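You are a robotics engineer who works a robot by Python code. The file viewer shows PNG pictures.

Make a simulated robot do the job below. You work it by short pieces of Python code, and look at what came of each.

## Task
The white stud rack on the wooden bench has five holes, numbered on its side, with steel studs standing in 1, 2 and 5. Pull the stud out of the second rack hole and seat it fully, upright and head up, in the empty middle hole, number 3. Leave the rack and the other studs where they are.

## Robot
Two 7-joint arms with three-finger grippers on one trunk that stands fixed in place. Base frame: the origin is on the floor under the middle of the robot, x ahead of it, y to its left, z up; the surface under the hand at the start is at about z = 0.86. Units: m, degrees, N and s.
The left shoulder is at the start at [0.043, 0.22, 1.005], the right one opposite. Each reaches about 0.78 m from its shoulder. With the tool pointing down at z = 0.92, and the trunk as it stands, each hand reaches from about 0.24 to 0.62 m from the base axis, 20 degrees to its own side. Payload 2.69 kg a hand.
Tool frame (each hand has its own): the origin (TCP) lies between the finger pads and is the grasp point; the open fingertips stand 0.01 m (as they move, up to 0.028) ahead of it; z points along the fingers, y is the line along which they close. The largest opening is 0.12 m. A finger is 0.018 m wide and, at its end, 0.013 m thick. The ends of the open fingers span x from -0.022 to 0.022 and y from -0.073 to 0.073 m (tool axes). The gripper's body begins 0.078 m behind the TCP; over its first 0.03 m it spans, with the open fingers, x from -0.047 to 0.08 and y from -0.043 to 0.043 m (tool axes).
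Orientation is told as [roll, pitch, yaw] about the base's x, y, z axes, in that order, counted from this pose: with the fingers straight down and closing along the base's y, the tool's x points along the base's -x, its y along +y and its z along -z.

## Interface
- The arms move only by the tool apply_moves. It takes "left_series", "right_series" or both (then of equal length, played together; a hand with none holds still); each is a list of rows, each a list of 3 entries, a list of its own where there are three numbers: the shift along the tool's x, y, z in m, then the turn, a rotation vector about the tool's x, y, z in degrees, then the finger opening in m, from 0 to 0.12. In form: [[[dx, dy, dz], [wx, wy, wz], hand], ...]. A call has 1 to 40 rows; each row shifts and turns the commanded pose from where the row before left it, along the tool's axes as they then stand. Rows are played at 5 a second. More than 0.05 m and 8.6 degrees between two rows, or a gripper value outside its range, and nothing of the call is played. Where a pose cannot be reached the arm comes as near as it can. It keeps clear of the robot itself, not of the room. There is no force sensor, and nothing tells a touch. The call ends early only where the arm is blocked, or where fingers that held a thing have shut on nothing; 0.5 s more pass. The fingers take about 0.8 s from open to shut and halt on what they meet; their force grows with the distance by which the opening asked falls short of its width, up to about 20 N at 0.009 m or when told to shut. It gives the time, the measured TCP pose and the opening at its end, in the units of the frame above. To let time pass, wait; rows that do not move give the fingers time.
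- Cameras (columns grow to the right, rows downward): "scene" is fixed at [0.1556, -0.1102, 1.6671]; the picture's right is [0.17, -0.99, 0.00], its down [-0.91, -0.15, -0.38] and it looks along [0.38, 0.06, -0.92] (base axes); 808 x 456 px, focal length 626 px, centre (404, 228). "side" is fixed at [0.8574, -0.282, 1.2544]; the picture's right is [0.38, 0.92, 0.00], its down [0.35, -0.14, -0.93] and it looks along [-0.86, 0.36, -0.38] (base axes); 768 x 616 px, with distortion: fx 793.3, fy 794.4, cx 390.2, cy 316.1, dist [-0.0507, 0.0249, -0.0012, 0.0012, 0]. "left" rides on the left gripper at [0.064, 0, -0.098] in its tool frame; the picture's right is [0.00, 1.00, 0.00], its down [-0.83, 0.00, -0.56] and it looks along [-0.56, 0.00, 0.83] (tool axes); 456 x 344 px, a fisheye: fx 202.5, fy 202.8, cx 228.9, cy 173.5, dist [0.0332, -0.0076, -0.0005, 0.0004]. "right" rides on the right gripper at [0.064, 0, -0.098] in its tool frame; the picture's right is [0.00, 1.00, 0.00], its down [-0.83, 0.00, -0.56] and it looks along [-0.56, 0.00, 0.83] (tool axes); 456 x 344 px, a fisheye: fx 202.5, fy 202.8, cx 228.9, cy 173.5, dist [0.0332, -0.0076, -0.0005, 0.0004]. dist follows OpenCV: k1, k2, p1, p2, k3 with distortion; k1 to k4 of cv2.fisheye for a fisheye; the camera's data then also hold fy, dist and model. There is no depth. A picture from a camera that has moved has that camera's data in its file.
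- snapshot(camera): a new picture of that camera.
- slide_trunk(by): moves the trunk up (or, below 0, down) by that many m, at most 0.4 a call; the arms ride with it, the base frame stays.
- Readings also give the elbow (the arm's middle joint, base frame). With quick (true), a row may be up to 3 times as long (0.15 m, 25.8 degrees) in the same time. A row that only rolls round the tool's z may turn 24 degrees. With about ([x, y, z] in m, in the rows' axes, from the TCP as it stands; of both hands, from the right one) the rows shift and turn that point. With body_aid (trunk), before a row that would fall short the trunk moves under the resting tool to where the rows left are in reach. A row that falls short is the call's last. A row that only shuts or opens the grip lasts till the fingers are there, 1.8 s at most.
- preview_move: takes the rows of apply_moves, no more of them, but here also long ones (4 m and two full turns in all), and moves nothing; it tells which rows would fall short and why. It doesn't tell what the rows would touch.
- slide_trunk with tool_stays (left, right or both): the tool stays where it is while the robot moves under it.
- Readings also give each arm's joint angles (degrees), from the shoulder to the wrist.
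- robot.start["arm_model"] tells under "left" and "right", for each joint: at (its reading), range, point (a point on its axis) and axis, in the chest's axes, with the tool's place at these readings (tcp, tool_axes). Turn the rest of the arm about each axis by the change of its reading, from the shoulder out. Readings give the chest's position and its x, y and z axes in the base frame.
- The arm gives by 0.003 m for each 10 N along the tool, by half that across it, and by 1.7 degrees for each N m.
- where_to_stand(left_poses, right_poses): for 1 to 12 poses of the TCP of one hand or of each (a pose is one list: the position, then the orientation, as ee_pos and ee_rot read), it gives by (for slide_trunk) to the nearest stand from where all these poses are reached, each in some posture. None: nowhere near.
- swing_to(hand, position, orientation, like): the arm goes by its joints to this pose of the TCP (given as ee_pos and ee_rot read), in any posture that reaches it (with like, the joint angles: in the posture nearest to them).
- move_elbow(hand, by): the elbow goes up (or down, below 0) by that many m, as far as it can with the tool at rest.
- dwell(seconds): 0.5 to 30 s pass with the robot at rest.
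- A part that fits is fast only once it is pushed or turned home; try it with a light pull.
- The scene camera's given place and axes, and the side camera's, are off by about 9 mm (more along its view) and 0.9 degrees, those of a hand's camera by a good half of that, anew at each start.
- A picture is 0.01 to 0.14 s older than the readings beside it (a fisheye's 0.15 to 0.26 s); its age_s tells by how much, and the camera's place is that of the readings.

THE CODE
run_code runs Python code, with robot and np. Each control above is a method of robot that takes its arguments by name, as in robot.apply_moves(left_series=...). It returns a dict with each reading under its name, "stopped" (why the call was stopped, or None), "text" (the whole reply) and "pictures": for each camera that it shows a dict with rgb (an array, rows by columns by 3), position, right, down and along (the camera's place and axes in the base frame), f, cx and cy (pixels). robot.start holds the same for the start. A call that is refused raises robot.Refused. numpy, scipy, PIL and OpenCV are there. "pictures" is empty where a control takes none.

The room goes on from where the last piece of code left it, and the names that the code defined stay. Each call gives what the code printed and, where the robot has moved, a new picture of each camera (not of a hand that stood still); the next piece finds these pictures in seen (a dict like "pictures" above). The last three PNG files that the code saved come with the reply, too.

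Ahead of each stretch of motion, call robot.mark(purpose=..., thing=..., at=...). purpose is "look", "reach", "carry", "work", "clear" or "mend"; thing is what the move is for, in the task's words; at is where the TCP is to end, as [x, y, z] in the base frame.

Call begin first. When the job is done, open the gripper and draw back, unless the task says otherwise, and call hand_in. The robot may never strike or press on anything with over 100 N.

Request:
begin()

```text
The code runs in /workdir/runs/start0.
t: 0.0
left_ee_pos: [0.395, 0.0905, 1.085]
left_ee_rot: [-0.1, -0.1, 0.0]
left_gripper_width: 0.1202
left_joint angles: [169.6, 15.9, 61.5, 74.3, -36.5, -99.4, 48.6]
left_elbow: [0.2083, 0.2781, 1.2401]
right_ee_pos: [0.3373, -0.226, 1.1012]
right_ee_rot: [0.1, 0.0, 0.0]
right_gripper_width: 0.1198
right_joint angles: [169.6, 43.3, 75.3, 91.2, -47.3, -114.0, 51.9]
right_elbow: [0.1705, -0.3988, 1.1935]
trunk travel left (down, up): [-0.373, 0.065]
chest position: [0.0255, -0.0006, 1.0121]
chest axes: [[0.9241, -0.0002, -0.3822], [0.0002, 1.0, 0.0], [0.3822, -0.0001, 0.9241]]
at 0 s; pictures: scene, right, left, side
```

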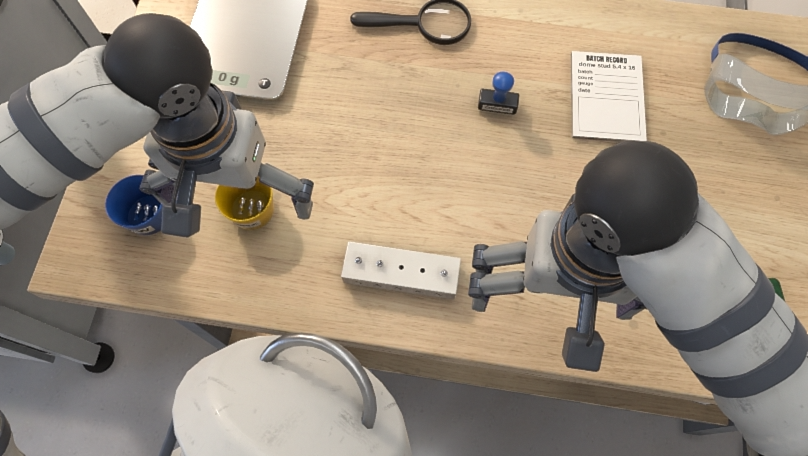

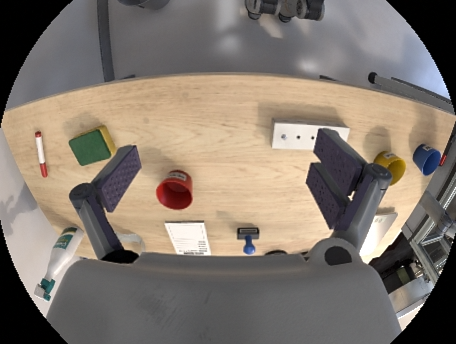

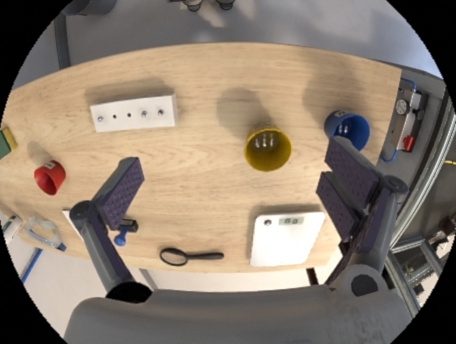

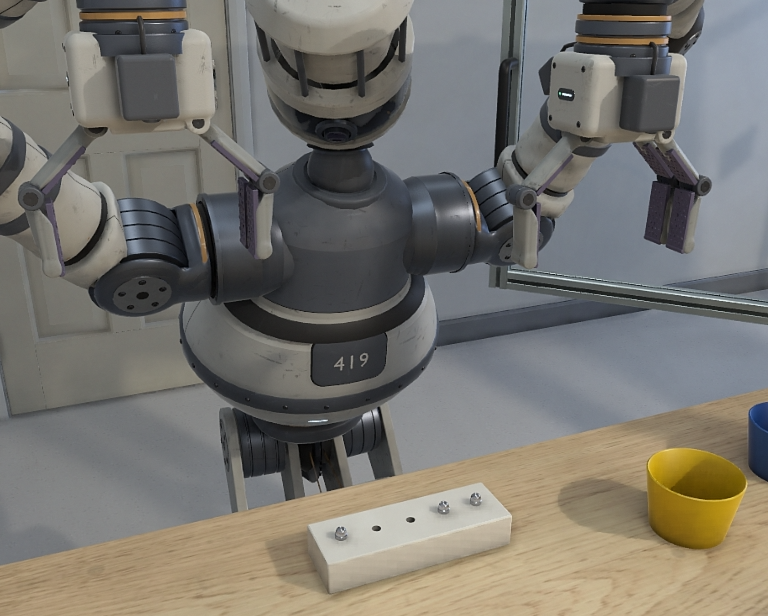

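```python
import cv2, numpy as np
from PIL import Image
S=robot.start
print(S.keys())
P=S['pictures']
for k,v in P.items():
    print(k,{a:(b if a!='rgb' else b.shape) for a,b in v.items()})
print(S['arm_model'])
def crop(p,box,s,name):
    im=Image.fromarray(p['rgb']).crop(box)
    im=im.resize((im.width*s,im.height*s),Image.BICUBIC); im.save(name)
crop(P['scene'],(330,225,475,310),8,'a.png')
crop(P['side'],(295,470,525,600),5,'b.png')
crop(P['left'],(80,80,190,145),9,'c.png')
```

```text
dict_keys(['stopped', 'text', 't', 'left_ee_pos', 'left_ee_rot', 'left_gripper_width', 'left_joint angles', 'left_elbow', 'right_ee_pos', 'right_ee_rot', 'right_gripper_width', 'right_joint angles', 'right_elbow', 'trunk travel left (down, up)', 'chest position', 'chest axes', 'pictures', 'arm_model'])
scene {'position': array([ 0.1556, -0.1102,  1.6671]), 'right': array([ 0.1669, -0.986 ,  0.    ]), 'down': array([-0.9113, -0.1543, -0.3816]), 'along': array([ 0.3763,  0.0637, -0.9243]), 'f': 626.4, 'cx': 404.0, 'cy': 228.0, 'age_s': 0.092, 'rgb': (456, 808, 3)}
right {'position': array([ 0.2733, -0.2253,  1.1989]), 'right': array([-4.e-03,  1.e+00, -3.e-04]), 'down': array([0.8313, 0.0035, 0.5557]), 'along': array([ 0.5557,  0.0019, -0.8313]), 'f': 202.5, 'cx': 228.9, 'cy': 173.5, 'fy': 202.8, 'dist': array([ 0.0332, -0.0076, -0.0005,  0.0004]), 'model': 'fisheye', 'age_s': 0.173, 'rgb': (344, 456, 3)}
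left {'position': array([0.3299, 0.0922, 1.1815]), 'right': array([4.4e-03, 1.0e+00, 3.0e-04]), 'down': array([ 0.8294, -0.0038,  0.5586]), 'along': array([ 0.5586, -0.0022, -0.8294]), 'f': 202.5, 'cx': 228.9, 'cy': 173.5, 'fy': 202.8, 'dist': array([ 0.0332, -0.0076, -0.0005,  0.0004]), 'model': 'fisheye', 'age_s': 0.176, 'rgb': (344, 456, 3)}
side {'position': array([ 0.8574, -0.282 ,  1.2544]), 'right': array([0.3843, 0.9232, 0.    ]), 'down': array([ 0.3463, -0.1442, -0.927 ]), 'along': array([-0.8558,  0.3563, -0.3751]), 'f': 793.3, 'cx': 390.2, 'cy': 316.1, 'fy': 794.4, 'dist': array([-0.0507,  0.0249, -0.0012,  0.0012,  0.    ]), 'model': 'radial', 'age_s': 0.076, 'rgb': (616, 768, 3)}
{'left': {'at': [169.6, 15.9, 61.54, 74.25, -36.54, -99.43, 48.61], 'range': [[-66.0, 170.0], [-23.0, 147.0], [-147.0, 147.0], [2.0, 144.0], [-164.0, 164.0], [-115.0, 115.0], [-172.0, 172.0]], 'point': [[0.02, 0.1542, 0.0], [0.02, 0.2202, 0.0], [0.0352, 0.2442, 0.0826], [0.0851, 0.2761, 0.2797], [0.1323, 0.2264, 0.3389], [0.231, 0.0913, 0.4124], [0.2521, 0.0912, 0.3616]], 'axis': [[0.0, -1.0, 0.0], [-0.9836, 0.0, 0.1806], [-0.1736, -0.274, -0.9459], [0.8411, 0.4583, -0.2872], [-0.5401, 0.7394, -0.402], [-0.6925, -0.6618, -0.287], [-0.3832, 0.0005, 0.9237]], 'slides': [False, False, False, False, False, False, False], 'tcp': [0.3155, 0.0912, 0.2088], 'tool_axes': [[-0.9237, -0.0008, -0.3832], [-0.0006, 1.0, -0.0008], [0.3832, -0.0005, -0.9237]]}, 'right': {'at': [169.6, 43.31, 75.34, 91.24, -47.26, -113.99, 51.88], 'range': [[-66.0, 170.0], [-23.0, 147.0], [-147.0, 147.0], [2.0, 144.0], [-164.0, 164.0], [-115.0, 115.0], [-172.0, 172.0]], 'point': [[0.02, -0.1542, 0.0], [0.02, -0.2202, 0.0], [0.0315, -0.2801, 0.0625], [0.0687, -0.4, 0.2256], [0.1041, -0.3572, 0.2971], [0.171, -0.2258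, 0.4052], [0.192, -0.2258, 0.3544]], 'axis': [[0.0, -1.0, 0.0], [0.9836, 0.0, -0.1806], [0.1314, -0.6859, 0.7157], [-0.9202, 0.1842, 0.3454], [0.3658, 0.7186, 0.5914], [0.7269, -0.6175, 0.3007], [0.3823, 0.0, -0.9241]], 'slides': [False, False, False, False, False, False, False], 'tcp': [0.2552, -0.2258, 0.2015], 'tool_axes': [[-0.9241, 0.0002, -0.3823], [0.0002, 1.0, 0.0001], [0.3823, 0.0, -0.9241]]}}
at 0 s; pictures: a.png, b.png, c.png
```

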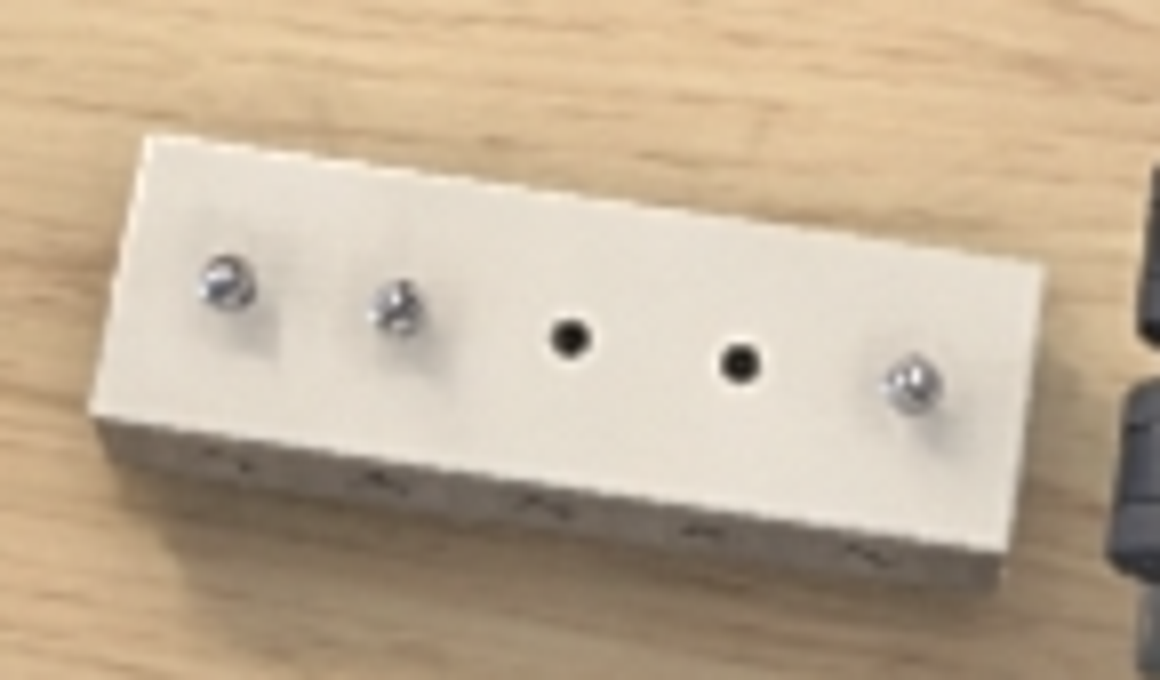

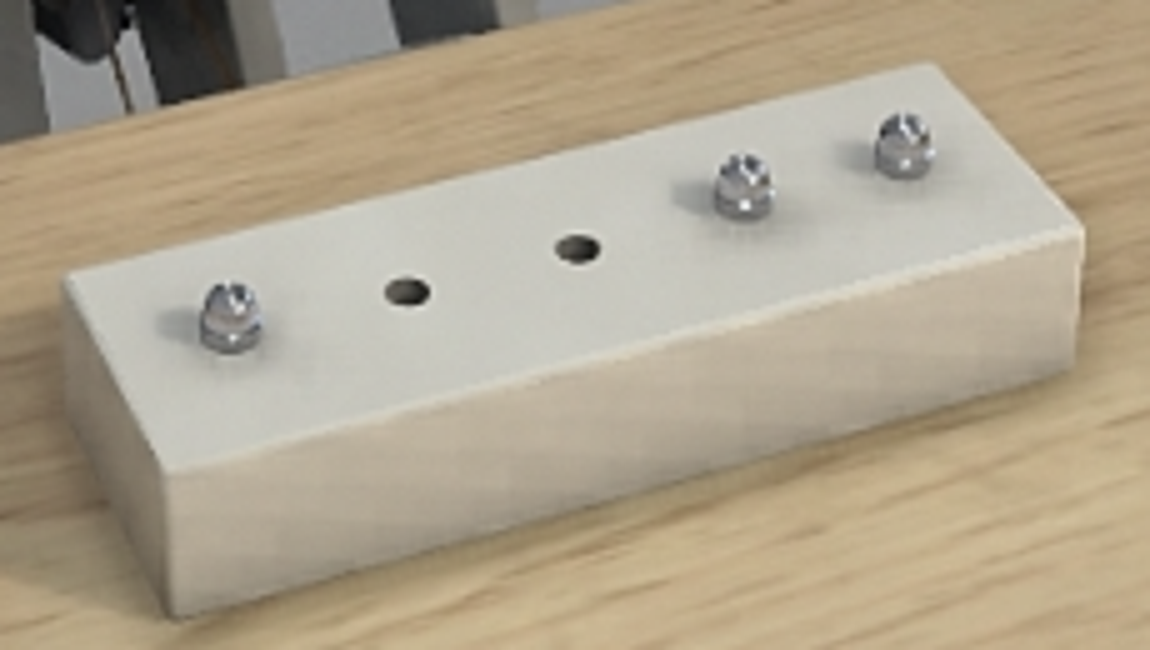

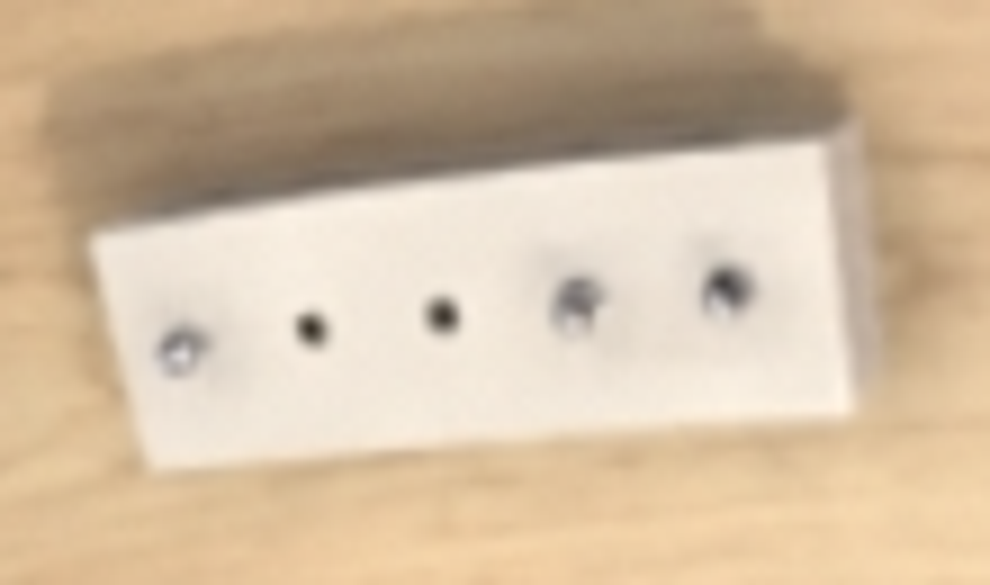

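```python
from scipy.spatial.transform import Rotation as Rot
from scipy.optimize import least_squares
np.set_printoptions(precision=4,suppress=True)
def KD(p):
    K=np.array([[p['f'],0,p['cx']],[0,p.get('fy',p['f']),p['cy']],[0,0,1.]])
    return K,np.array(p.get('dist',np.zeros(5)),float)
def Rc(p):
    M=np.array([p['right'],p['down'],p['along']]).T
    u,s,vt=np.linalg.svd(M); return u@vt
def ray(p,uv):
    K,D=KD(p); a=np.array(uv,float).reshape(1,1,2)
    n=cv2.fisheye.undistortPoints(a,K,D) if p.get('model')=='fisheye' else cv2.undistortPoints(a,K,D)
    d=Rc(p)@np.r_[n.ravel(),1]; return np.array(p['position']),d/np.linalg.norm(d)
def projc(p,Xc):
    K,D=KD(p); Xc=np.array(Xc,float).reshape(-1,1,3)
    if p.get('model')=='fisheye': o=cv2.fisheye.projectPoints(Xc,np.zeros(3),np.zeros(3),K,D)[0]
    else: o=cv2.projectPoints(Xc,np.zeros(3),np.zeros(3),K,D)[0]
    return o.reshape(-1,2)
def proj(p,X):
    X=np.array(X,float).reshape(-1,3)
    return projc(p,(X-p['position'])@Rc(p))
def tri(obs):
    A=np.zeros((3,3));b=np.zeros(3);rs=[ray(p,uv) for p,uv in obs]
    for o,d in rs:
        M=np.eye(3)-np.outer(d,d);A+=M;b+=M@o
    X=np.linalg.solve(A,b)
    return X,np.array([np.linalg.norm(np.cross(X-o,d)) for o,d in rs])
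def onz(p,uv,z):
    o,d=ray(p,uv);return o+d*(z-o[2])/d[2]
def un(box,s,xy): return (box[0]+(xy[0]+.5)/s-.5, box[1]+(xy[1]+.5)/s-.5)
sc=lambda *xy:un((330,225),8,xy); sd=lambda *xy:un((295,470),5,xy); lf=lambda *xy:un((80,80),9,xy)
F={'h3':dict(scene=sc(570,338),side=sd(577,248),left=lf(442,315)),
'h4':dict(scene=sc(740,363),side=sd(407,291),left=lf(311,329)),
'cFL':dict(scene=sc(146,135),side=sd(1084,226),left=lf(853,412)),
'cFR':dict(scene=sc(1045,267),side=sd(166,471),left=lf(150,470)),
'cNL':dict(scene=sc(90,413),side=sd(930,62),left=lf(826,143)),
'cNR':dict(scene=sc(1006,551),side=sd(63,277),left=lf(90,237)),
's1':dict(scene=sc(228,283),side=sd(904,146),left=lf(727,291)),
's2':dict(scene=sc(398,307),side=sd(744,187),left=lf(577,303)),
's5':dict(scene=sc(913,384),side=sd(231,317),left=lf(181,349)),
}
for k,v in F.items():
    print(k,*tri([(P[c],uv) for c,uv in v.items()]), tri([(P[c],uv) for c,uv in v.items() if c!='left'])[0])
crop(P['scene'],(560,40,660,150),8,'a.png')
crop(P['right'],(260,105,370,165),9,'b.png')
crop(P['side'],(480,0,768,290),4,'c.png')
```

```text
h3 [ 0.4125 -0.0693  0.8914] [0.0084 0.0106 0.0027] [ 0.4126 -0.0709  0.8935]
h4 [ 0.4128 -0.0971  0.8915] [0.0083 0.0103 0.0028] [ 0.4132 -0.0987  0.8939]
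cFL [0.4352 0.0054 0.8911] [0.0091 0.0111 0.0022] [0.435  0.004  0.8923]
cFR [ 0.4378 -0.1434  0.8911] [0.0078 0.0099 0.0031] [ 0.4384 -0.1449  0.8942]
cNL [0.3873 0.0053 0.8905] [0.0084 0.0113 0.0031] [0.3868 0.0035 0.8918]
cNR [ 0.3897 -0.1436  0.8903] [0.0074 0.0097 0.0029] [ 0.3901 -0.145   0.8931]
s1 [ 0.4112 -0.0131  0.8946] [0.0086 0.0108 0.0024] [ 0.4111 -0.0146  0.8961]
s2 [ 0.4117 -0.041   0.8945] [0.0085 0.0107 0.0026] [ 0.4118 -0.0427  0.8965]
s5 [ 0.413  -0.1251  0.8946] [0.0079 0.0099 0.0028] [ 0.4137 -0.1265  0.8974]
at 0 s; pictures: a.png, b.png, c.png
```

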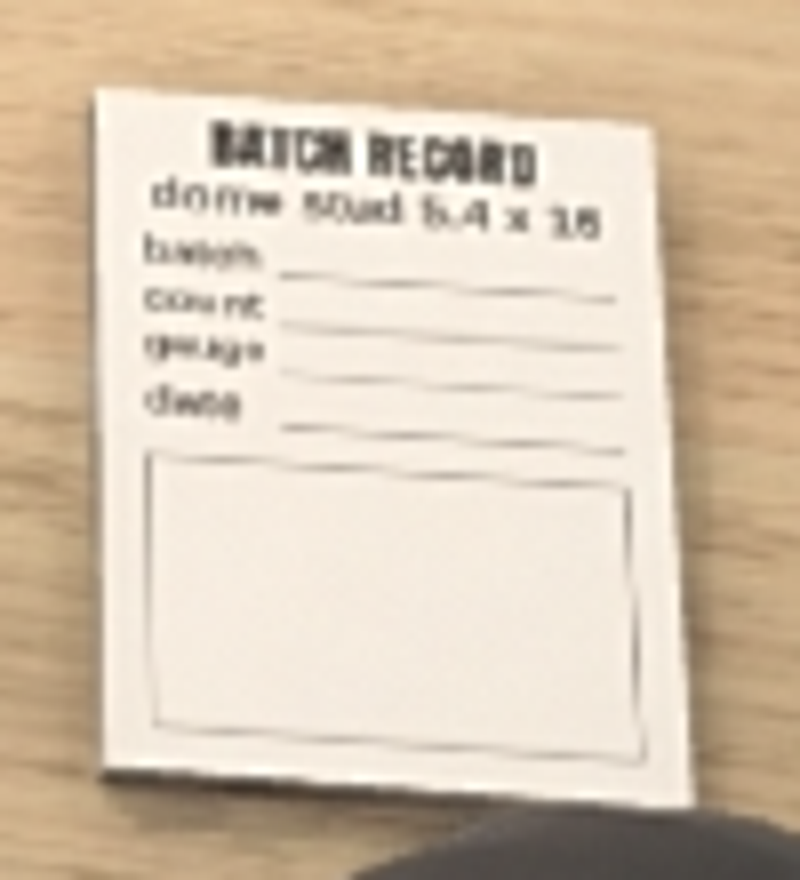

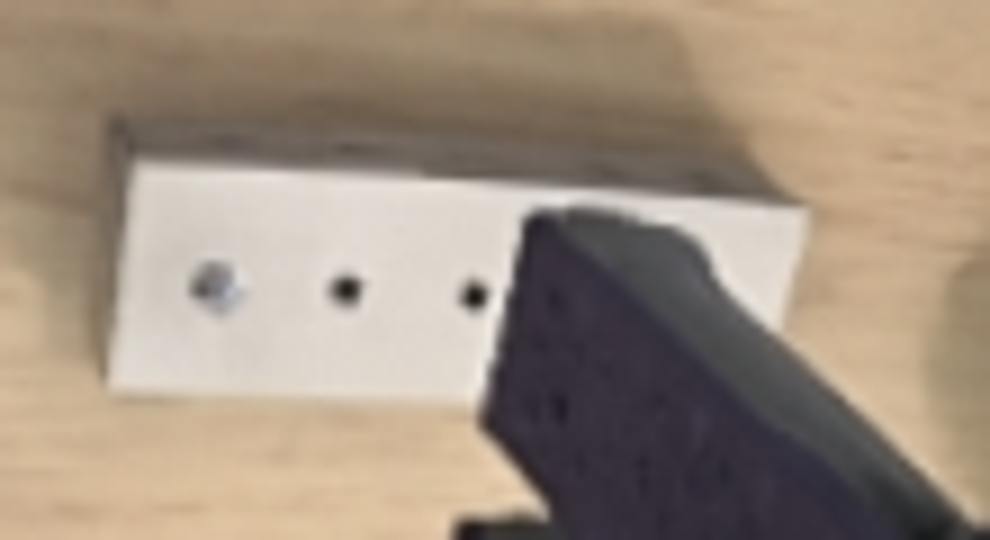

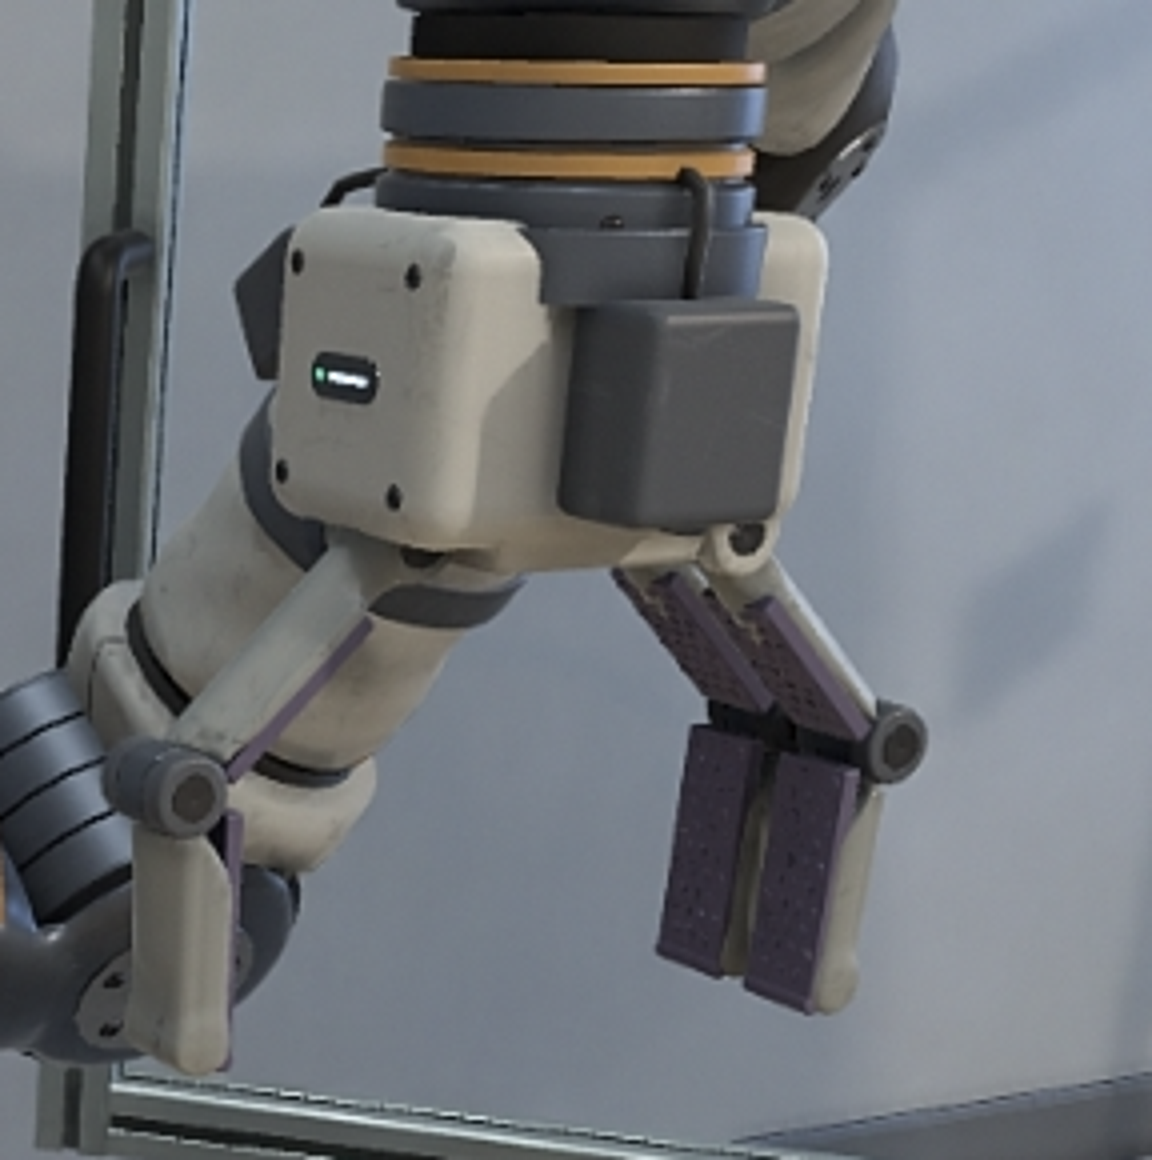

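```python
R0=np.diag([-1.,1,-1])
def Rtool(rpy): return Rot.from_euler('xyz',rpy,degrees=True).as_matrix()@R0
def row_between(p0,Ra,p1,Rb,w):
    return [list(map(float,Ra.T@(np.array(p1)-np.array(p0)))),list(map(float,Rot.from_matrix(Ra.T@Rb).as_rotvec(degrees=True))),float(w)]
for hand in ['left','right']:
    p0=np.array(S[hand+'_ee_pos']);Ra=Rtool(S[hand+'_ee_rot'])
    for yaw in [0,60,90,110,-70,-90]:
        Rb=Rtool([0,0,yaw]);p1=[0.412,-0.041,0.97];p2=[0.412,-0.041,0.92];p3=[0.412,-0.069,0.92]
        rows=[row_between(p0,Ra,p1,Rb,0.03),row_between(p1,Rb,p2,Rb,0.03),row_between(p2,Rb,p3,Rb,0.03)]
        try:
            r=robot.preview_move(**{hand+'_series':rows}); print(hand,yaw,r['text'])
        except robot.Refused as e: print(hand,yaw,'ref',e)
def crop(p,box,s,name,m=Image.LANCZOS):
    im=Image.fromarray(p['rgb']).crop(box)
    im=im.resize((im.width*s,im.height*s),m); im.save(name)
crop(P['side'],(400,485,490,530),14,'a.png')
crop(P['scene'],(100,170,280,240),7,'b.png')
crop(P['side'],(630,165,720,265),11,'c.png')
```

```text
left 0 every row is in reach
left 60 every row is in reach
left 90 every row is in reach
left 110 every row is in reach
left -70 every row is in reach
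left -90 every row is in reach
right 0 every row is in reach
right 60 every row is in reach
right 90 every row is in reach
right 110 every row is in reach
right -70 every row is in reach
right -90 every row is in reach
at 0 s; pictures: scene, side, a.png, b.png, c.png
```

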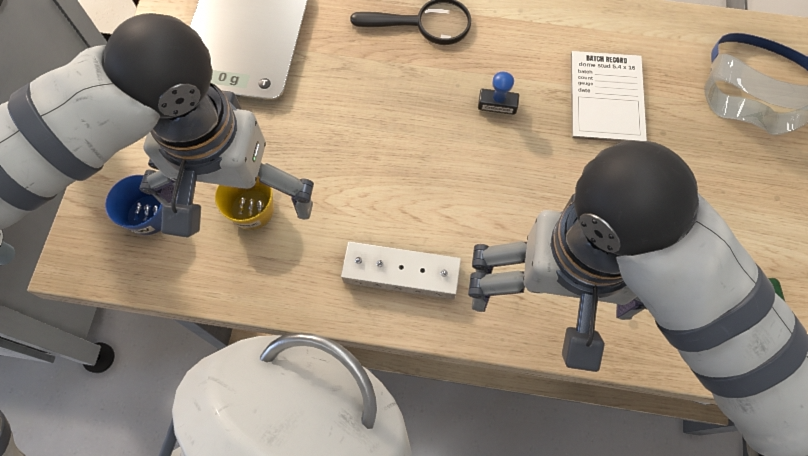

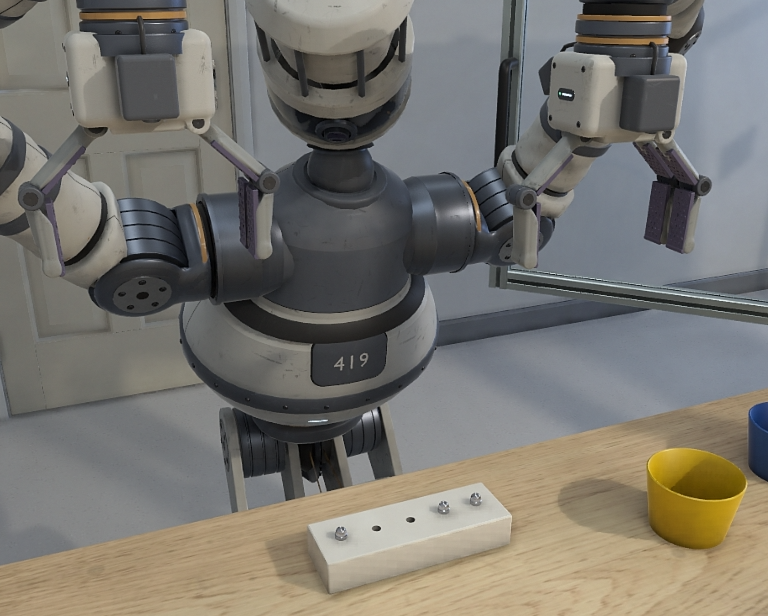

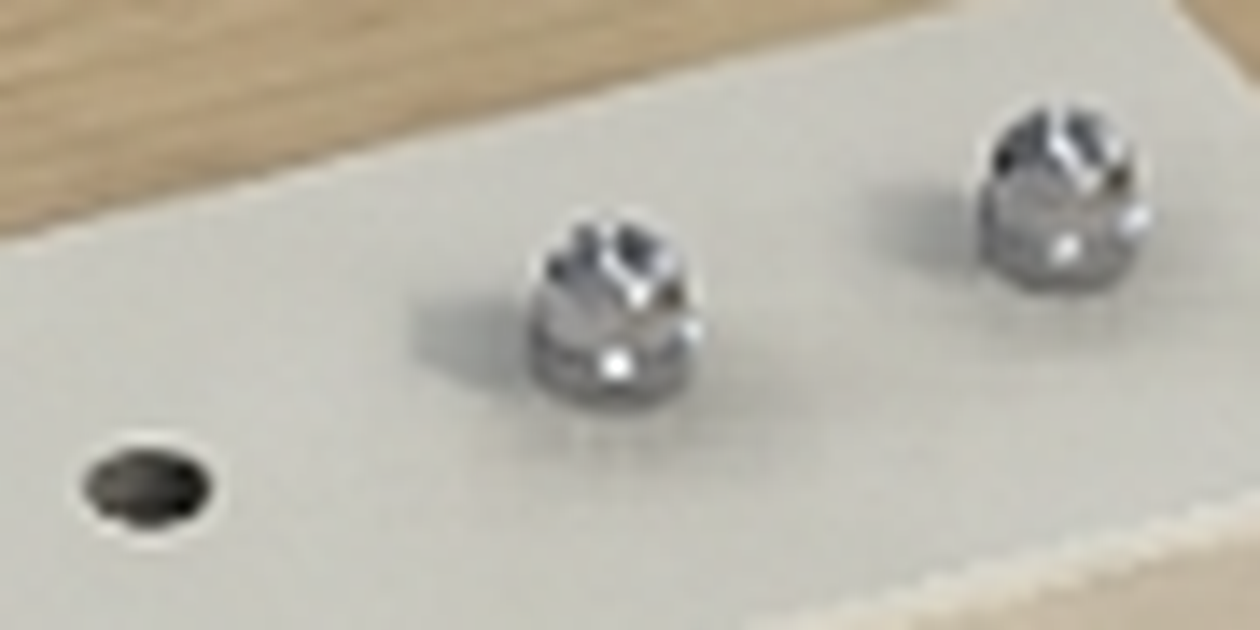

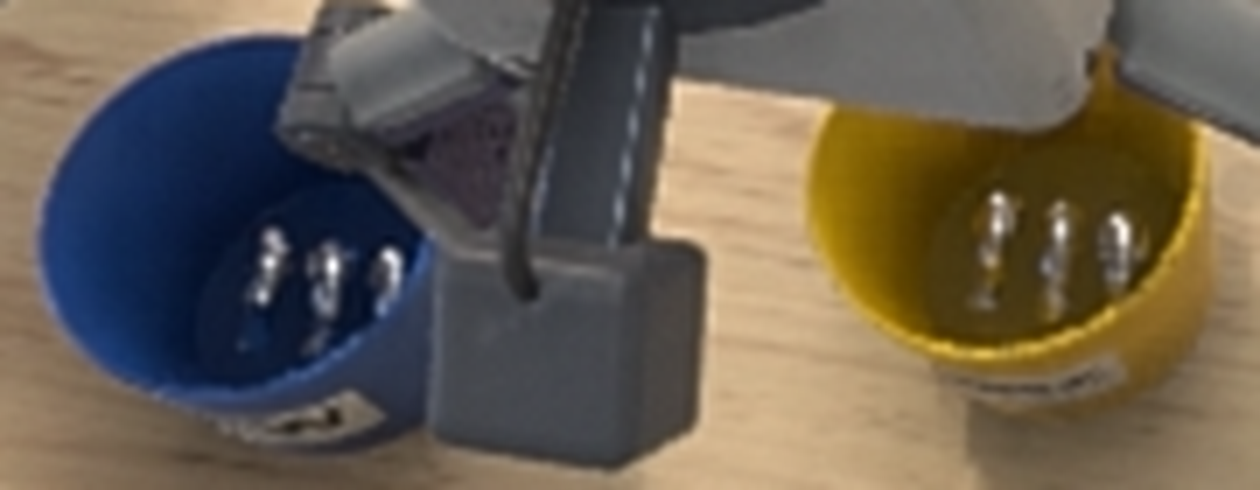

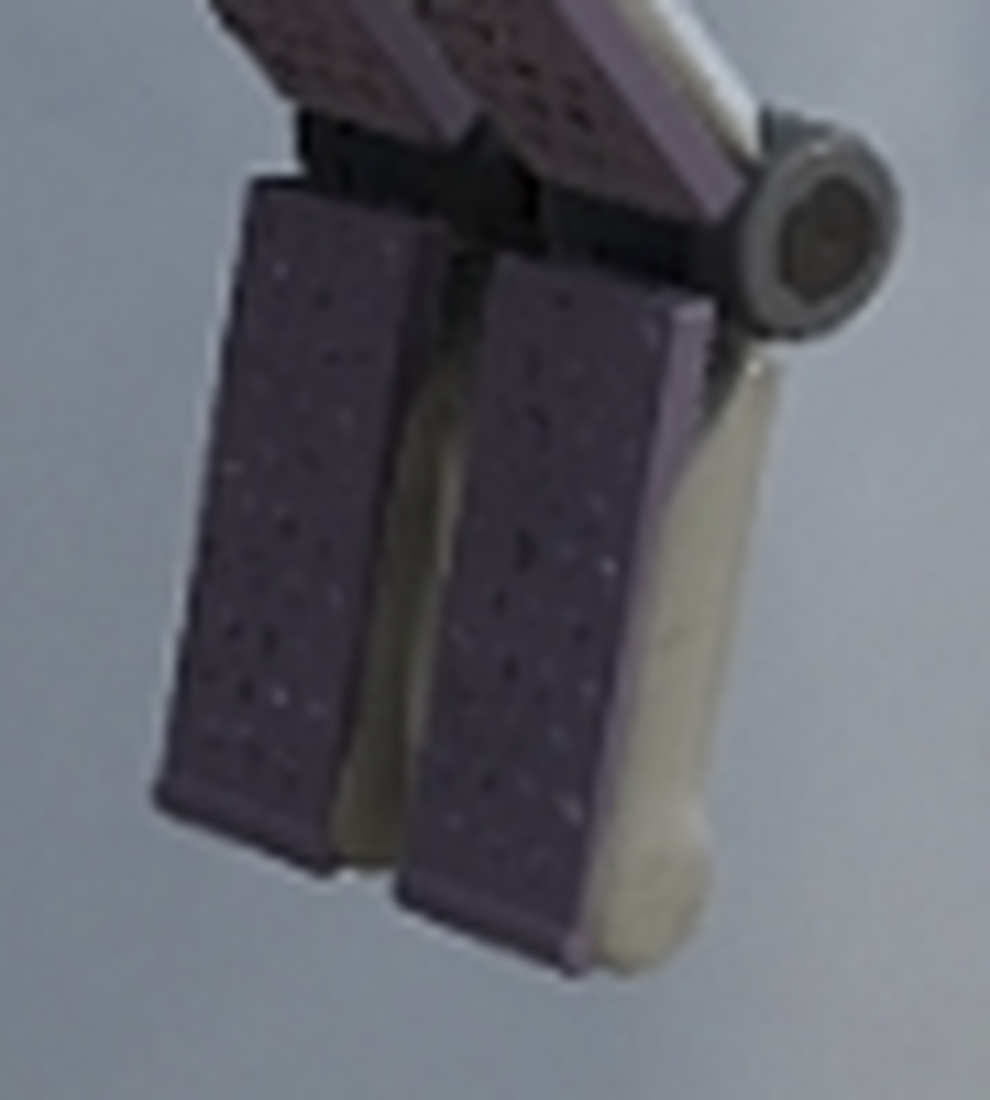

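```python
AM=S['arm_model']
def fk(hand,q,rd=S):
    m=AM[hand];T=np.eye(4)
    for a,pt,q0,qq in zip(m['axis'],m['point'],m['at'],q):
        a=np.array(a)/np.linalg.norm(a);R=Rot.from_rotvec(a*np.radians(qq-q0)).as_matrix()
        A=np.eye(4);A[:3,:3]=R;A[:3,3]=np.array(pt)-R@pt;T=T@A
    C=np.array(rd['chest axes']).T
    return C@(T[:3,:3]@m['tcp']+T[:3,3])+rd['chest position'], C@T[:3,:3]@np.array(m['tool_axes']).T
def ik(hand,p,R,q0):
    lo,hi=np.array(AM[hand]['range']).T
    def f(q):
        a,b=fk(hand,q);return np.r_[(a-p)*1000,Rot.from_matrix(b.T@R).as_rotvec(degrees=True)*5,(q-q0)*0.02]
    return least_squares(f,q0,bounds=(lo,hi)).x
print(fk('left',AM['left']['at']))
for yaw in [0,90,110]:
    q=np.array(AM['left']['at'])
    for t in np.linspace(0,1,11):
        q=ik('left',np.array(S['left_ee_pos'])*(1-t)+t*np.array([.41,-.063,.92]),Rtool([0,0,yaw*t]),q)
    print(yaw,q)
crop(P['side'],(0,90,300,290),4,'a.png')
crop(P['side'],(495,120,725,280),5,'b.png')
crop(P['left'],(50,120,430,330),3,'c.png')
```

```text
(array([0.3969, 0.0905, 1.0845]), array([[-1.0001, -0.0007,  0.0011],
       [-0.0006,  1.    , -0.0005],
       [-0.0011, -0.0005, -1.0001]]))
0 [153.947   -6.3552  59.6948  73.8169 -38.9274 -76.083   61.7487]
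90 [164.8457 -15.0965  42.0222  73.8151 -15.862  -69.1993 137.8884]
110 [166.7409 -17.2341  38.5817  73.824  -10.9199 -68.4952 154.7317]
at 0 s; pictures: a.png, b.png, c.png
```

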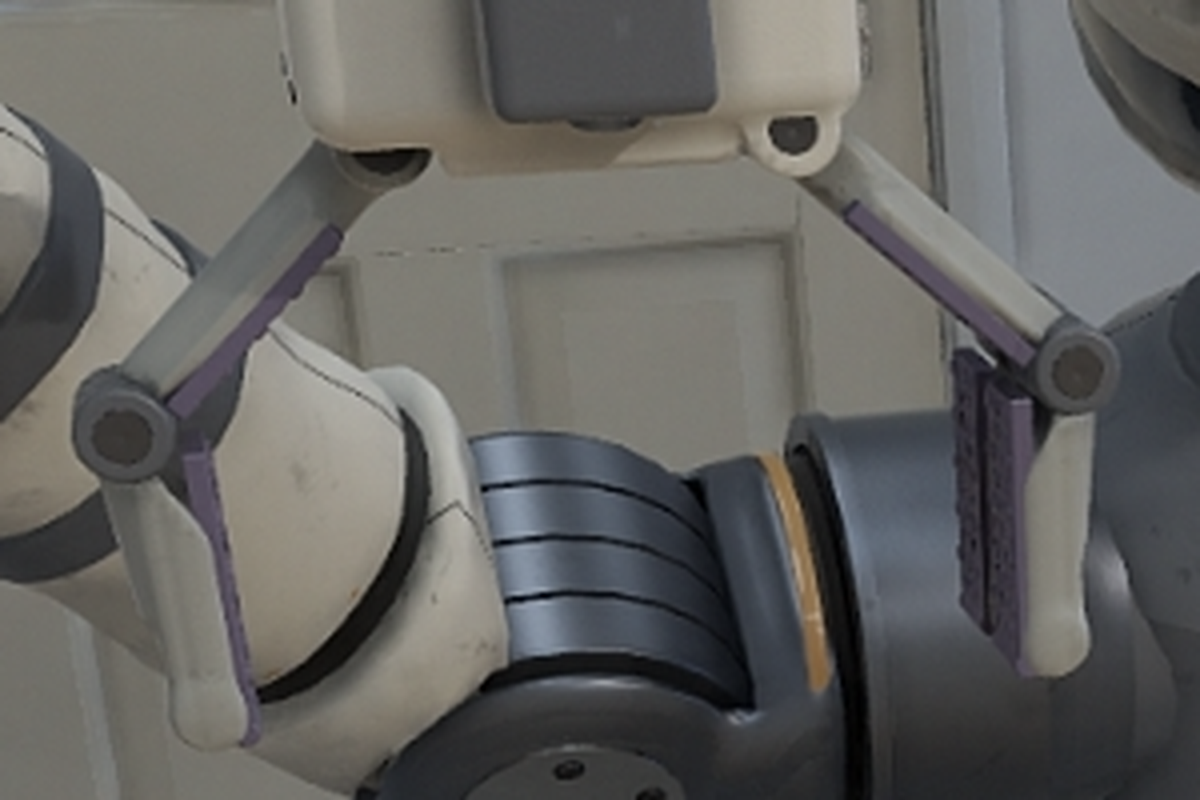

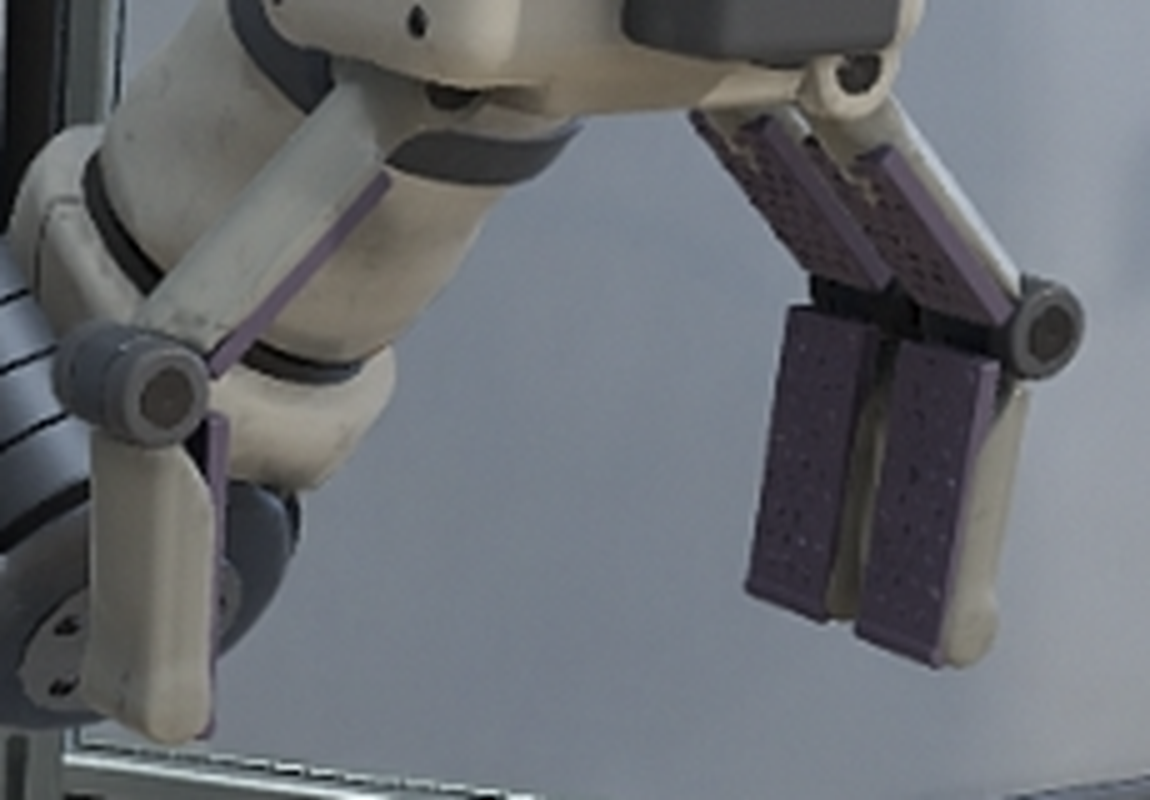

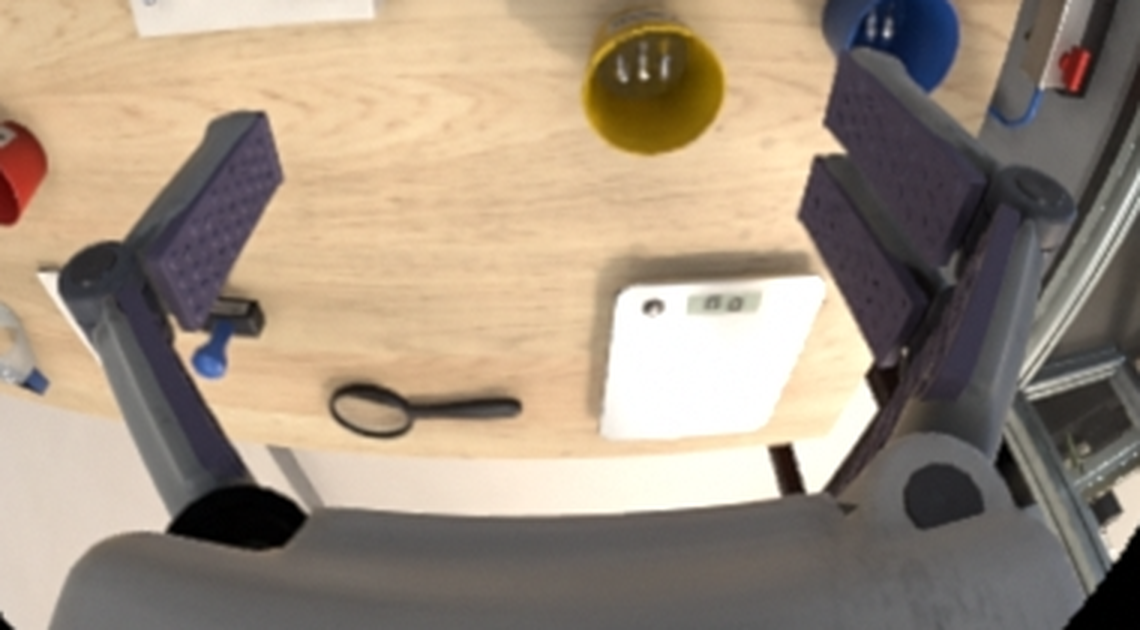

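```python
def pose(rd,h='left'): return np.array(rd[h+'_ee_pos']),Rtool(rd[h+'_ee_rot'])
RD={0:S}
OBS=[] # (frame, cam, feature, uv, sigma)
for k,v in F.items():
    for c,uv in v.items(): OBS.append((0,c,k,uv,0.7 if k[0]=='s' else (0.25 if k[0]=='h' else 0.5)))
rt=lambda *xy:un((260,105),9,xy)
for k,xy in dict(h3=(474,296),h4=(346,291),cNR=(133,160),cFR=(110,388),cNL=(808,209)).items(): OBS.append((0,'right',k,rt(*xy),0.5))
for k,xy in dict(bFR=(174,619),bFL=(1074,368)).items(): OBS.append((0,'side',k,sd(*xy),0.7))
# fingertip pad corners: T+ T- thumb at +-x ; A+ A- outer corners of the pair ; B+ B- inner
for k,xy in {'T+':(265,112),'T-':(283,180),'A+':(842,50),'B+':(824,123),'B-':(815,157),'A-':(798,217)}.items(): OBS.append((0,'left','left'+k,un((50,120),3,xy),0.6))
for k,xy in {'T-':(214,738),'A+':(745,589),'B+':(820,621),'B-':(855,633),'A-':(932,667)}.items(): OBS.append((0,'side','left'+k,un((495,120),5,xy),0.6))
for k,xy in {'T-':(257,745),'A-':(1020,674),'A+':(960,603)}.items(): OBS.append((0,'side','right'+k,un((0,90),4,xy),0.8))
for k,xy in {'A+':(528,212),'B+':(480,422)}.items(): OBS.append((0,'right','right'+k,rt(*xy),0.6))
MOUNT={}
for h in ['left','right']:
    p,R=pose(S,h); MOUNT[h]=(R.T@(P[h]['position']-p),R.T@Rc(P[h]))
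def tipz(w,g):
    # knuckle at w/2+0.0085, pivot y0, link L
    y0,L,zmax=g; s=w/2+0.0085-y0
    return zmax-L+np.sqrt(L*L-s*s)
PAR=dict(scene=(np.zeros(6),[.007]*3+[.012]*3),side=(np.zeros(6),[.007]*3+[.012]*3),left=(np.zeros(6),[.003]*3+[.007]*3),right=(np.zeros(6),[.003]*3+[.007]*3),
 rack=([.4125,-.069,.89,0.015],[.05,.05,.05,.2]),dim=([.028,.149,.048,.028,.004],[.002,.01,.005,.005,.001]),g=([.029,.055,.028],[.003,.004,.0005]),fx=([.009,.004,.022],[.0004]*3))
def camera(V,fr,c):
    if c in('scene','side'):
        return P[c]['position']+V[c][:3],Rot.from_rotvec(V[c][3:]).as_matrix()@Rc(P[c])
    p,R=tpose(V,fr,c);mp,mR=MOUNT[c]
    return p+R@(mp+V[c][:3]),R@Rot.from_rotvec(V[c][3:]).as_matrix()@mR
def tpose(V,fr,h):
    p,R=pose(RD[fr],h);k='n%s%s'%(h,fr)
    if k in V: return p+V[k][:3],Rot.from_rotvec(V[k][3:]).as_matrix()@R
    return p,R
def feat(V,fr,k):
    for h in('left','right'):
        if k.startswith(h):
            n=k[len(h):];w=RD[fr][h+'_gripper_width'];s=1 if n[1]=='+' else -1
            x=s*V['fx']['TBA'.index(n[0])];y=-w/2 if n[0]=='T' else w/2
            p,R=tpose(V,fr,h);return p+R@[x,y,tipz(w,V['g'])]
    pit,L,W,H,hs=V['dim']
    if k[0] in'hs': l=[0,(3-int(k[1]))*pit,hs if k[0]=='s' else 0]
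    else: l=[W/2*(1 if k[1]=='F' else -1),L/2*(1 if k[2]=='L' else -1),0 if k[0]=='c' else -H]
    return V['rack'][:3]+Rot.from_rotvec([0,0,V['rack'][3]]).apply(l)
def pj(V,fr,c,X):
    o,R=camera(V,fr,c);return projc(P[c],(np.array(X).reshape(-1,3)-o)@R)
def solve(show=True):
    par=dict(PAR)
    for fr in sorted(set(o[0] for o in OBS)): par['nleft%s'%fr]=(np.zeros(6),[.0002]*3+[.001]*3)
    keys=list(par);x0=np.concatenate([par[k][0] for k in keys]);sg=np.concatenate([par[k][1] for k in keys])
    def unpack(z):
        x=x0+z*sg;V={};i=0
        for k in keys: n=len(par[k][0]);V[k]=x[i:i+n];i+=n
        return V
    def f(z):
        V=unpack(z);r=[z]
        for fr,c,k,uv,s in OBS: r.append((pj(V,fr,c,feat(V,fr,k))[0]-uv)/s)
        r.append([(tipz(.12,V['g'])-.010)/.0004,(V['rack'][2]-V['dim'][3]-.86)/.004])
        return np.concatenate(r)
    s=least_squares(f,np.zeros(len(x0)),loss='soft_l1',f_scale=2,diff_step=None);V=unpack(s.x)
    sd_=np.sqrt(np.diag(np.linalg.inv(s.jac.T@s.jac)))*sg;i=0
    for k in keys:
        n=len(par[k][0])
        if show: print(k,V[k],'+-',sd_[i:i+n])
        i+=n
    for fr,c,k,uv,sig in OBS:
        e=pj(V,fr,c,feat(V,fr,k))[0]-uv
        if np.abs(e).max()>1.5*sig: print('  res',fr,c,k,e)
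    return V
V=solve()
print(feat(V,0,'h2'),feat(V,0,'h3'),[tipz(w,V['g']) for w in(.12,.04,.02,.015,.009,.006)])
```

```text
scene [ 0.0003 -0.0025 -0.0089 -0.0031  0.0067 -0.0129] +- [0.0056 0.0057 0.0039 0.0068 0.0072 0.0051]
side [ 0.0038  0.0025  0.0032  0.004  -0.0062 -0.0046] +- [0.0021 0.0023 0.0029 0.0019 0.0055 0.0041]
left [ 0.0014 -0.0039  0.     -0.0048  0.0029  0.0056] +- [0.0006 0.0006 0.0006 0.0032 0.005  0.0029]
right [ 0.0002  0.001  -0.0069 -0.0088 -0.0066 -0.0038] +- [0.0011 0.0011 0.0019 0.003  0.0047 0.005 ]
rack [ 0.41   -0.0703  0.8875 -0.0002] +- [0.0008 0.0005 0.0009 0.0034]
dim [0.0279 0.1483 0.0482 0.027  0.0036] +- [0.0001 0.0005 0.0004 0.0005 0.0004]
g [0.0282 0.0544 0.028 ] +- [0.0016 0.0035 0.0005]
fx [0.0089 0.0043 0.0218] +- [0.0002 0.0002 0.0002]
nleft0 [-0.     -0.0001 -0.0001  0.0003  0.0001 -0.0001] +- [0.0002 0.0002 0.0002 0.001  0.001  0.001 ]
  res 0 side cNR [-0.1128 -0.9232]
[ 0.41   -0.0424  0.8875] [ 0.41   -0.0703  0.8875] [np.float64(0.010088188543183808), np.float64(0.027973028744551265), np.float64(0.027110858340011743), np.float64(0.02659951564487363), np.float64(0.025821787028557384), np.float64(0.025363478302334957)]
at 0 s; pictures: none, as the robot has not moved
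```

```python
def path_rows(p0,Ra,ps,Rs,ws):
    rows=[]
    for p,R,w in zip(ps,Rs,ws):
        rows.append(row_between(p0,Ra,p,R,w));p0,Ra=p,R
    return rows
YAW=110;RG=Rtool([0,0,YAW])
p0,Ra=pose(S)
tgt=feat(V,0,'h2')-RG@[0.0065,0,0];tgt[2]=0.94
n=18;u=np.arange(1,n+1)/n
vel=np.minimum(1,np.minimum(np.arange(n)+.7,n-np.arange(n)-.3)/3.5);s=np.cumsum(vel)/vel.sum()
rv=Rot.from_matrix(Ra.T@RG).as_rotvec()
ps=[np.r_[p0[:2]+(tgt-p0)[:2]*(1-(1-a)**1.4),p0[2]+(tgt-p0)[2]*a] for a in s]
Rs=[Ra@Rot.from_rotvec(rv*a).as_matrix() for a in s]
ws=[max(0.02,0.12-0.1*(i+1)/10) for i in range(n)]
rows=path_rows(p0,Ra,ps,Rs,ws)
print(max(np.linalg.norm(r[1]) for r in rows))
pv=robot.preview_move(left_series=rows)['text'];print(pv)
if 'every row' in pv:
    robot.mark(purpose='reach',thing='stud in the second rack hole',at=list(map(float,tgt)))
    r=robot.apply_moves(left_series=rows);print(r['text']);RD[1]=r;CMD=(tgt.copy(),RG.copy());print(tgt,list(r['pictures']))
```

```text
code6:13: RuntimeWarning: invalid value encountered in scalar power
  ps=[np.r_[p0[:2]+(tgt-p0)[:2]*(1-(1-a)**1.4),p0[2]+(tgt-p0)[2]*a] for a in s]
7.375488875449716
Traceback (most recent call last):
  File "code6", line 18, in <module>
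    pv=robot.preview_move(left_series=rows)['text'];print(pv)
       ~~~~~~~~~~~~~~~~~~^^^^^^^^^^^^^^^^^^
Refused: NaN is not a number from -1.5 to 1.5
at 0 s; pictures: none, as the robot has not moved
```

```python
s=np.clip(s,0,1)
ps=[np.r_[p0[:2]+(tgt-p0)[:2]*(1-(1-a)**1.4),p0[2]+(tgt-p0)[2]*a] for a in s]
rows=path_rows(p0,Ra,ps,Rs,ws)
pv=robot.preview_move(left_series=rows)['text'];print(pv)
if 'every row' in pv:
    robot.mark(purpose='reach',thing='stud in the second rack hole',at=list(map(float,tgt)))
    r=robot.apply_moves(left_series=rows);print(r['text']);RD[1]=r;CMD=(tgt.copy(),RG.copy());print(tgt,list(r['pictures']))
```

```text
every row is in reach
t: 4.0
left_ee_pos: [0.4092, -0.0359, 0.9395]
left_ee_rot: [0.2, -0.2, 110.0]
left_gripper_width: 0.0203
left_joint angles: [159.9, -4.2, 54.2, 76.9, -32.3, -75.2, 166.4]
left_elbow: [0.2491, 0.1781, 1.2056]
right_ee_pos: [0.3372, -0.226, 1.1012]
right_ee_rot: [0.1, 0.0, 0.0]
right_gripper_width: 0.1198
right_joint angles: [169.5, 43.4, 75.3, 91.3, -47.3, -113.9, 51.9]
right_elbow: [0.1705, -0.3988, 1.1935]
left joints allow a turn about the tool's z of: [360.0, -20.0]
trunk travel left (down, up): [-0.373, 0.065]
chest position: [0.0249, 0.0005, 1.0132]
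chest axes: [[0.9246, 0.0, -0.3809], [0.0, 1.0, 0.0], [0.3809, 0.0, 0.9246]]
[ 0.4078 -0.0363  0.94  ] []
at 4 s; pictures: scene, left, side
```

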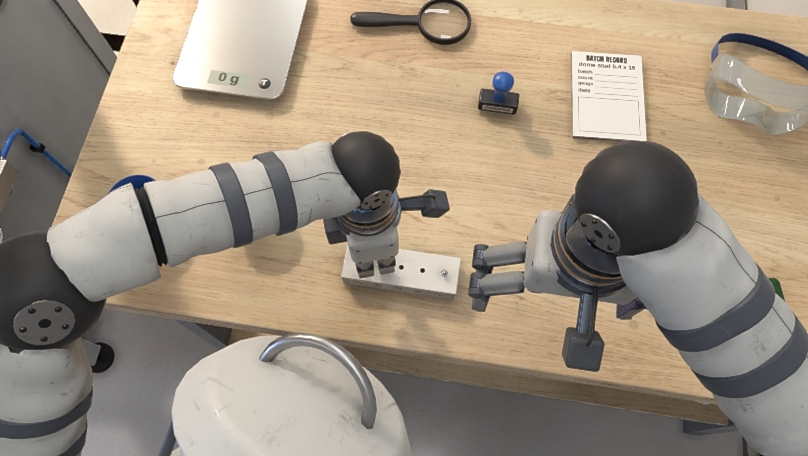

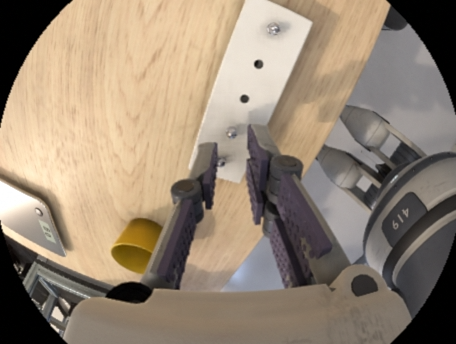

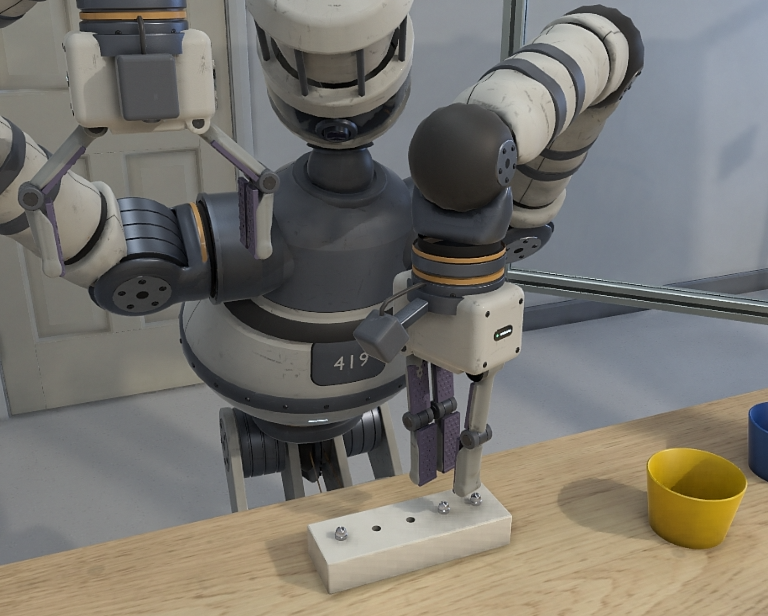

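```python
from PIL import ImageDraw
PIC={0:P,1:dict(seen)}
def over(fr,c,box,s,name,keys,extra=[],gamma=1):
    a=PIC[fr][c]['rgb'];a=(255*(a/255.)**gamma).astype(np.uint8)
    im=Image.fromarray(a).crop(box);im=im.resize((im.width*s,im.height*s),Image.BICUBIC);d=ImageDraw.Draw(im)
    for X in [feat(V,fr,k) for k in keys]+list(extra):
        uv=pj(V,fr,c,X)[0];x,y=(uv-box[:2]+.5)*s-.5
        d.ellipse([x-2,y-2,x+2,y+2],fill=(255,0,0))
    im.save(name)
    return {k:tuple(np.round((pj(V,fr,c,feat(V,fr,k))[0]-box[:2]+.5)*s-.5).astype(int).tolist()) for k in keys}
FK=['left'+a+b for a in 'TAB' for b in '+-'];RK=['h3','h4','s1','s2','s5','cFL','cFR','cNL','cNR']
print(over(1,'left',(180,85,290,195),10,'a.png',FK+RK,gamma=.8))
print(over(1,'left',(220,0,330,110),10,'b.png',RK))
print(over(1,'side',(395,440,505,535),11,'c.png',FK+RK,gamma=.8))
print(seen['left']['position'],camera({**V,'left':np.zeros(6)},1,'left')[0])
```

```text
{'leftT+': (373, 581), 'leftT-': (383, 806), 'leftA+': (681, 397), 'leftA-': (660, 950), 'leftB+': (673, 639), 'leftB-': (669, 747), 'h3': (664, 144), 'h4': (806, -209), 's1': (421, 784), 's2': (536, 490), 's5': (964, -570), 'cFL': (97, 856), 'cFR': (713, -926), 'cNL': (609, 1000), 'cNR': (1351, -634)}
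{'h3': (264, 994), 'h4': (406, 641), 's1': (21, 1634), 's2': (136, 1340), 's5': (564, 280), 'cFL': (-303, 1706), 'cFR': (313, -76), 'cNL': (209, 1850), 'cNR': (951, 216)}
{'leftT+': (646, 573), 'leftT-': (820, 472), 'leftA+': (300, 520), 'leftA-': (730, 282), 'leftB+': (477, 421), 'leftB-': (561, 375), 'h3': (172, 878), 'h4': (-203, 974), 's1': (889, 652), 's2': (537, 742), 's5': (-592, 1028), 'cFL': (1283, 824), 'cFR': (-735, 1363), 'cNL': (948, 461), 'cNR': (-962, 930)}
[ 0.4305 -0.0958  1.0368] [ 0.4304 -0.0976  1.0359]
at 4 s; pictures: a.png, b.png, c.png
```

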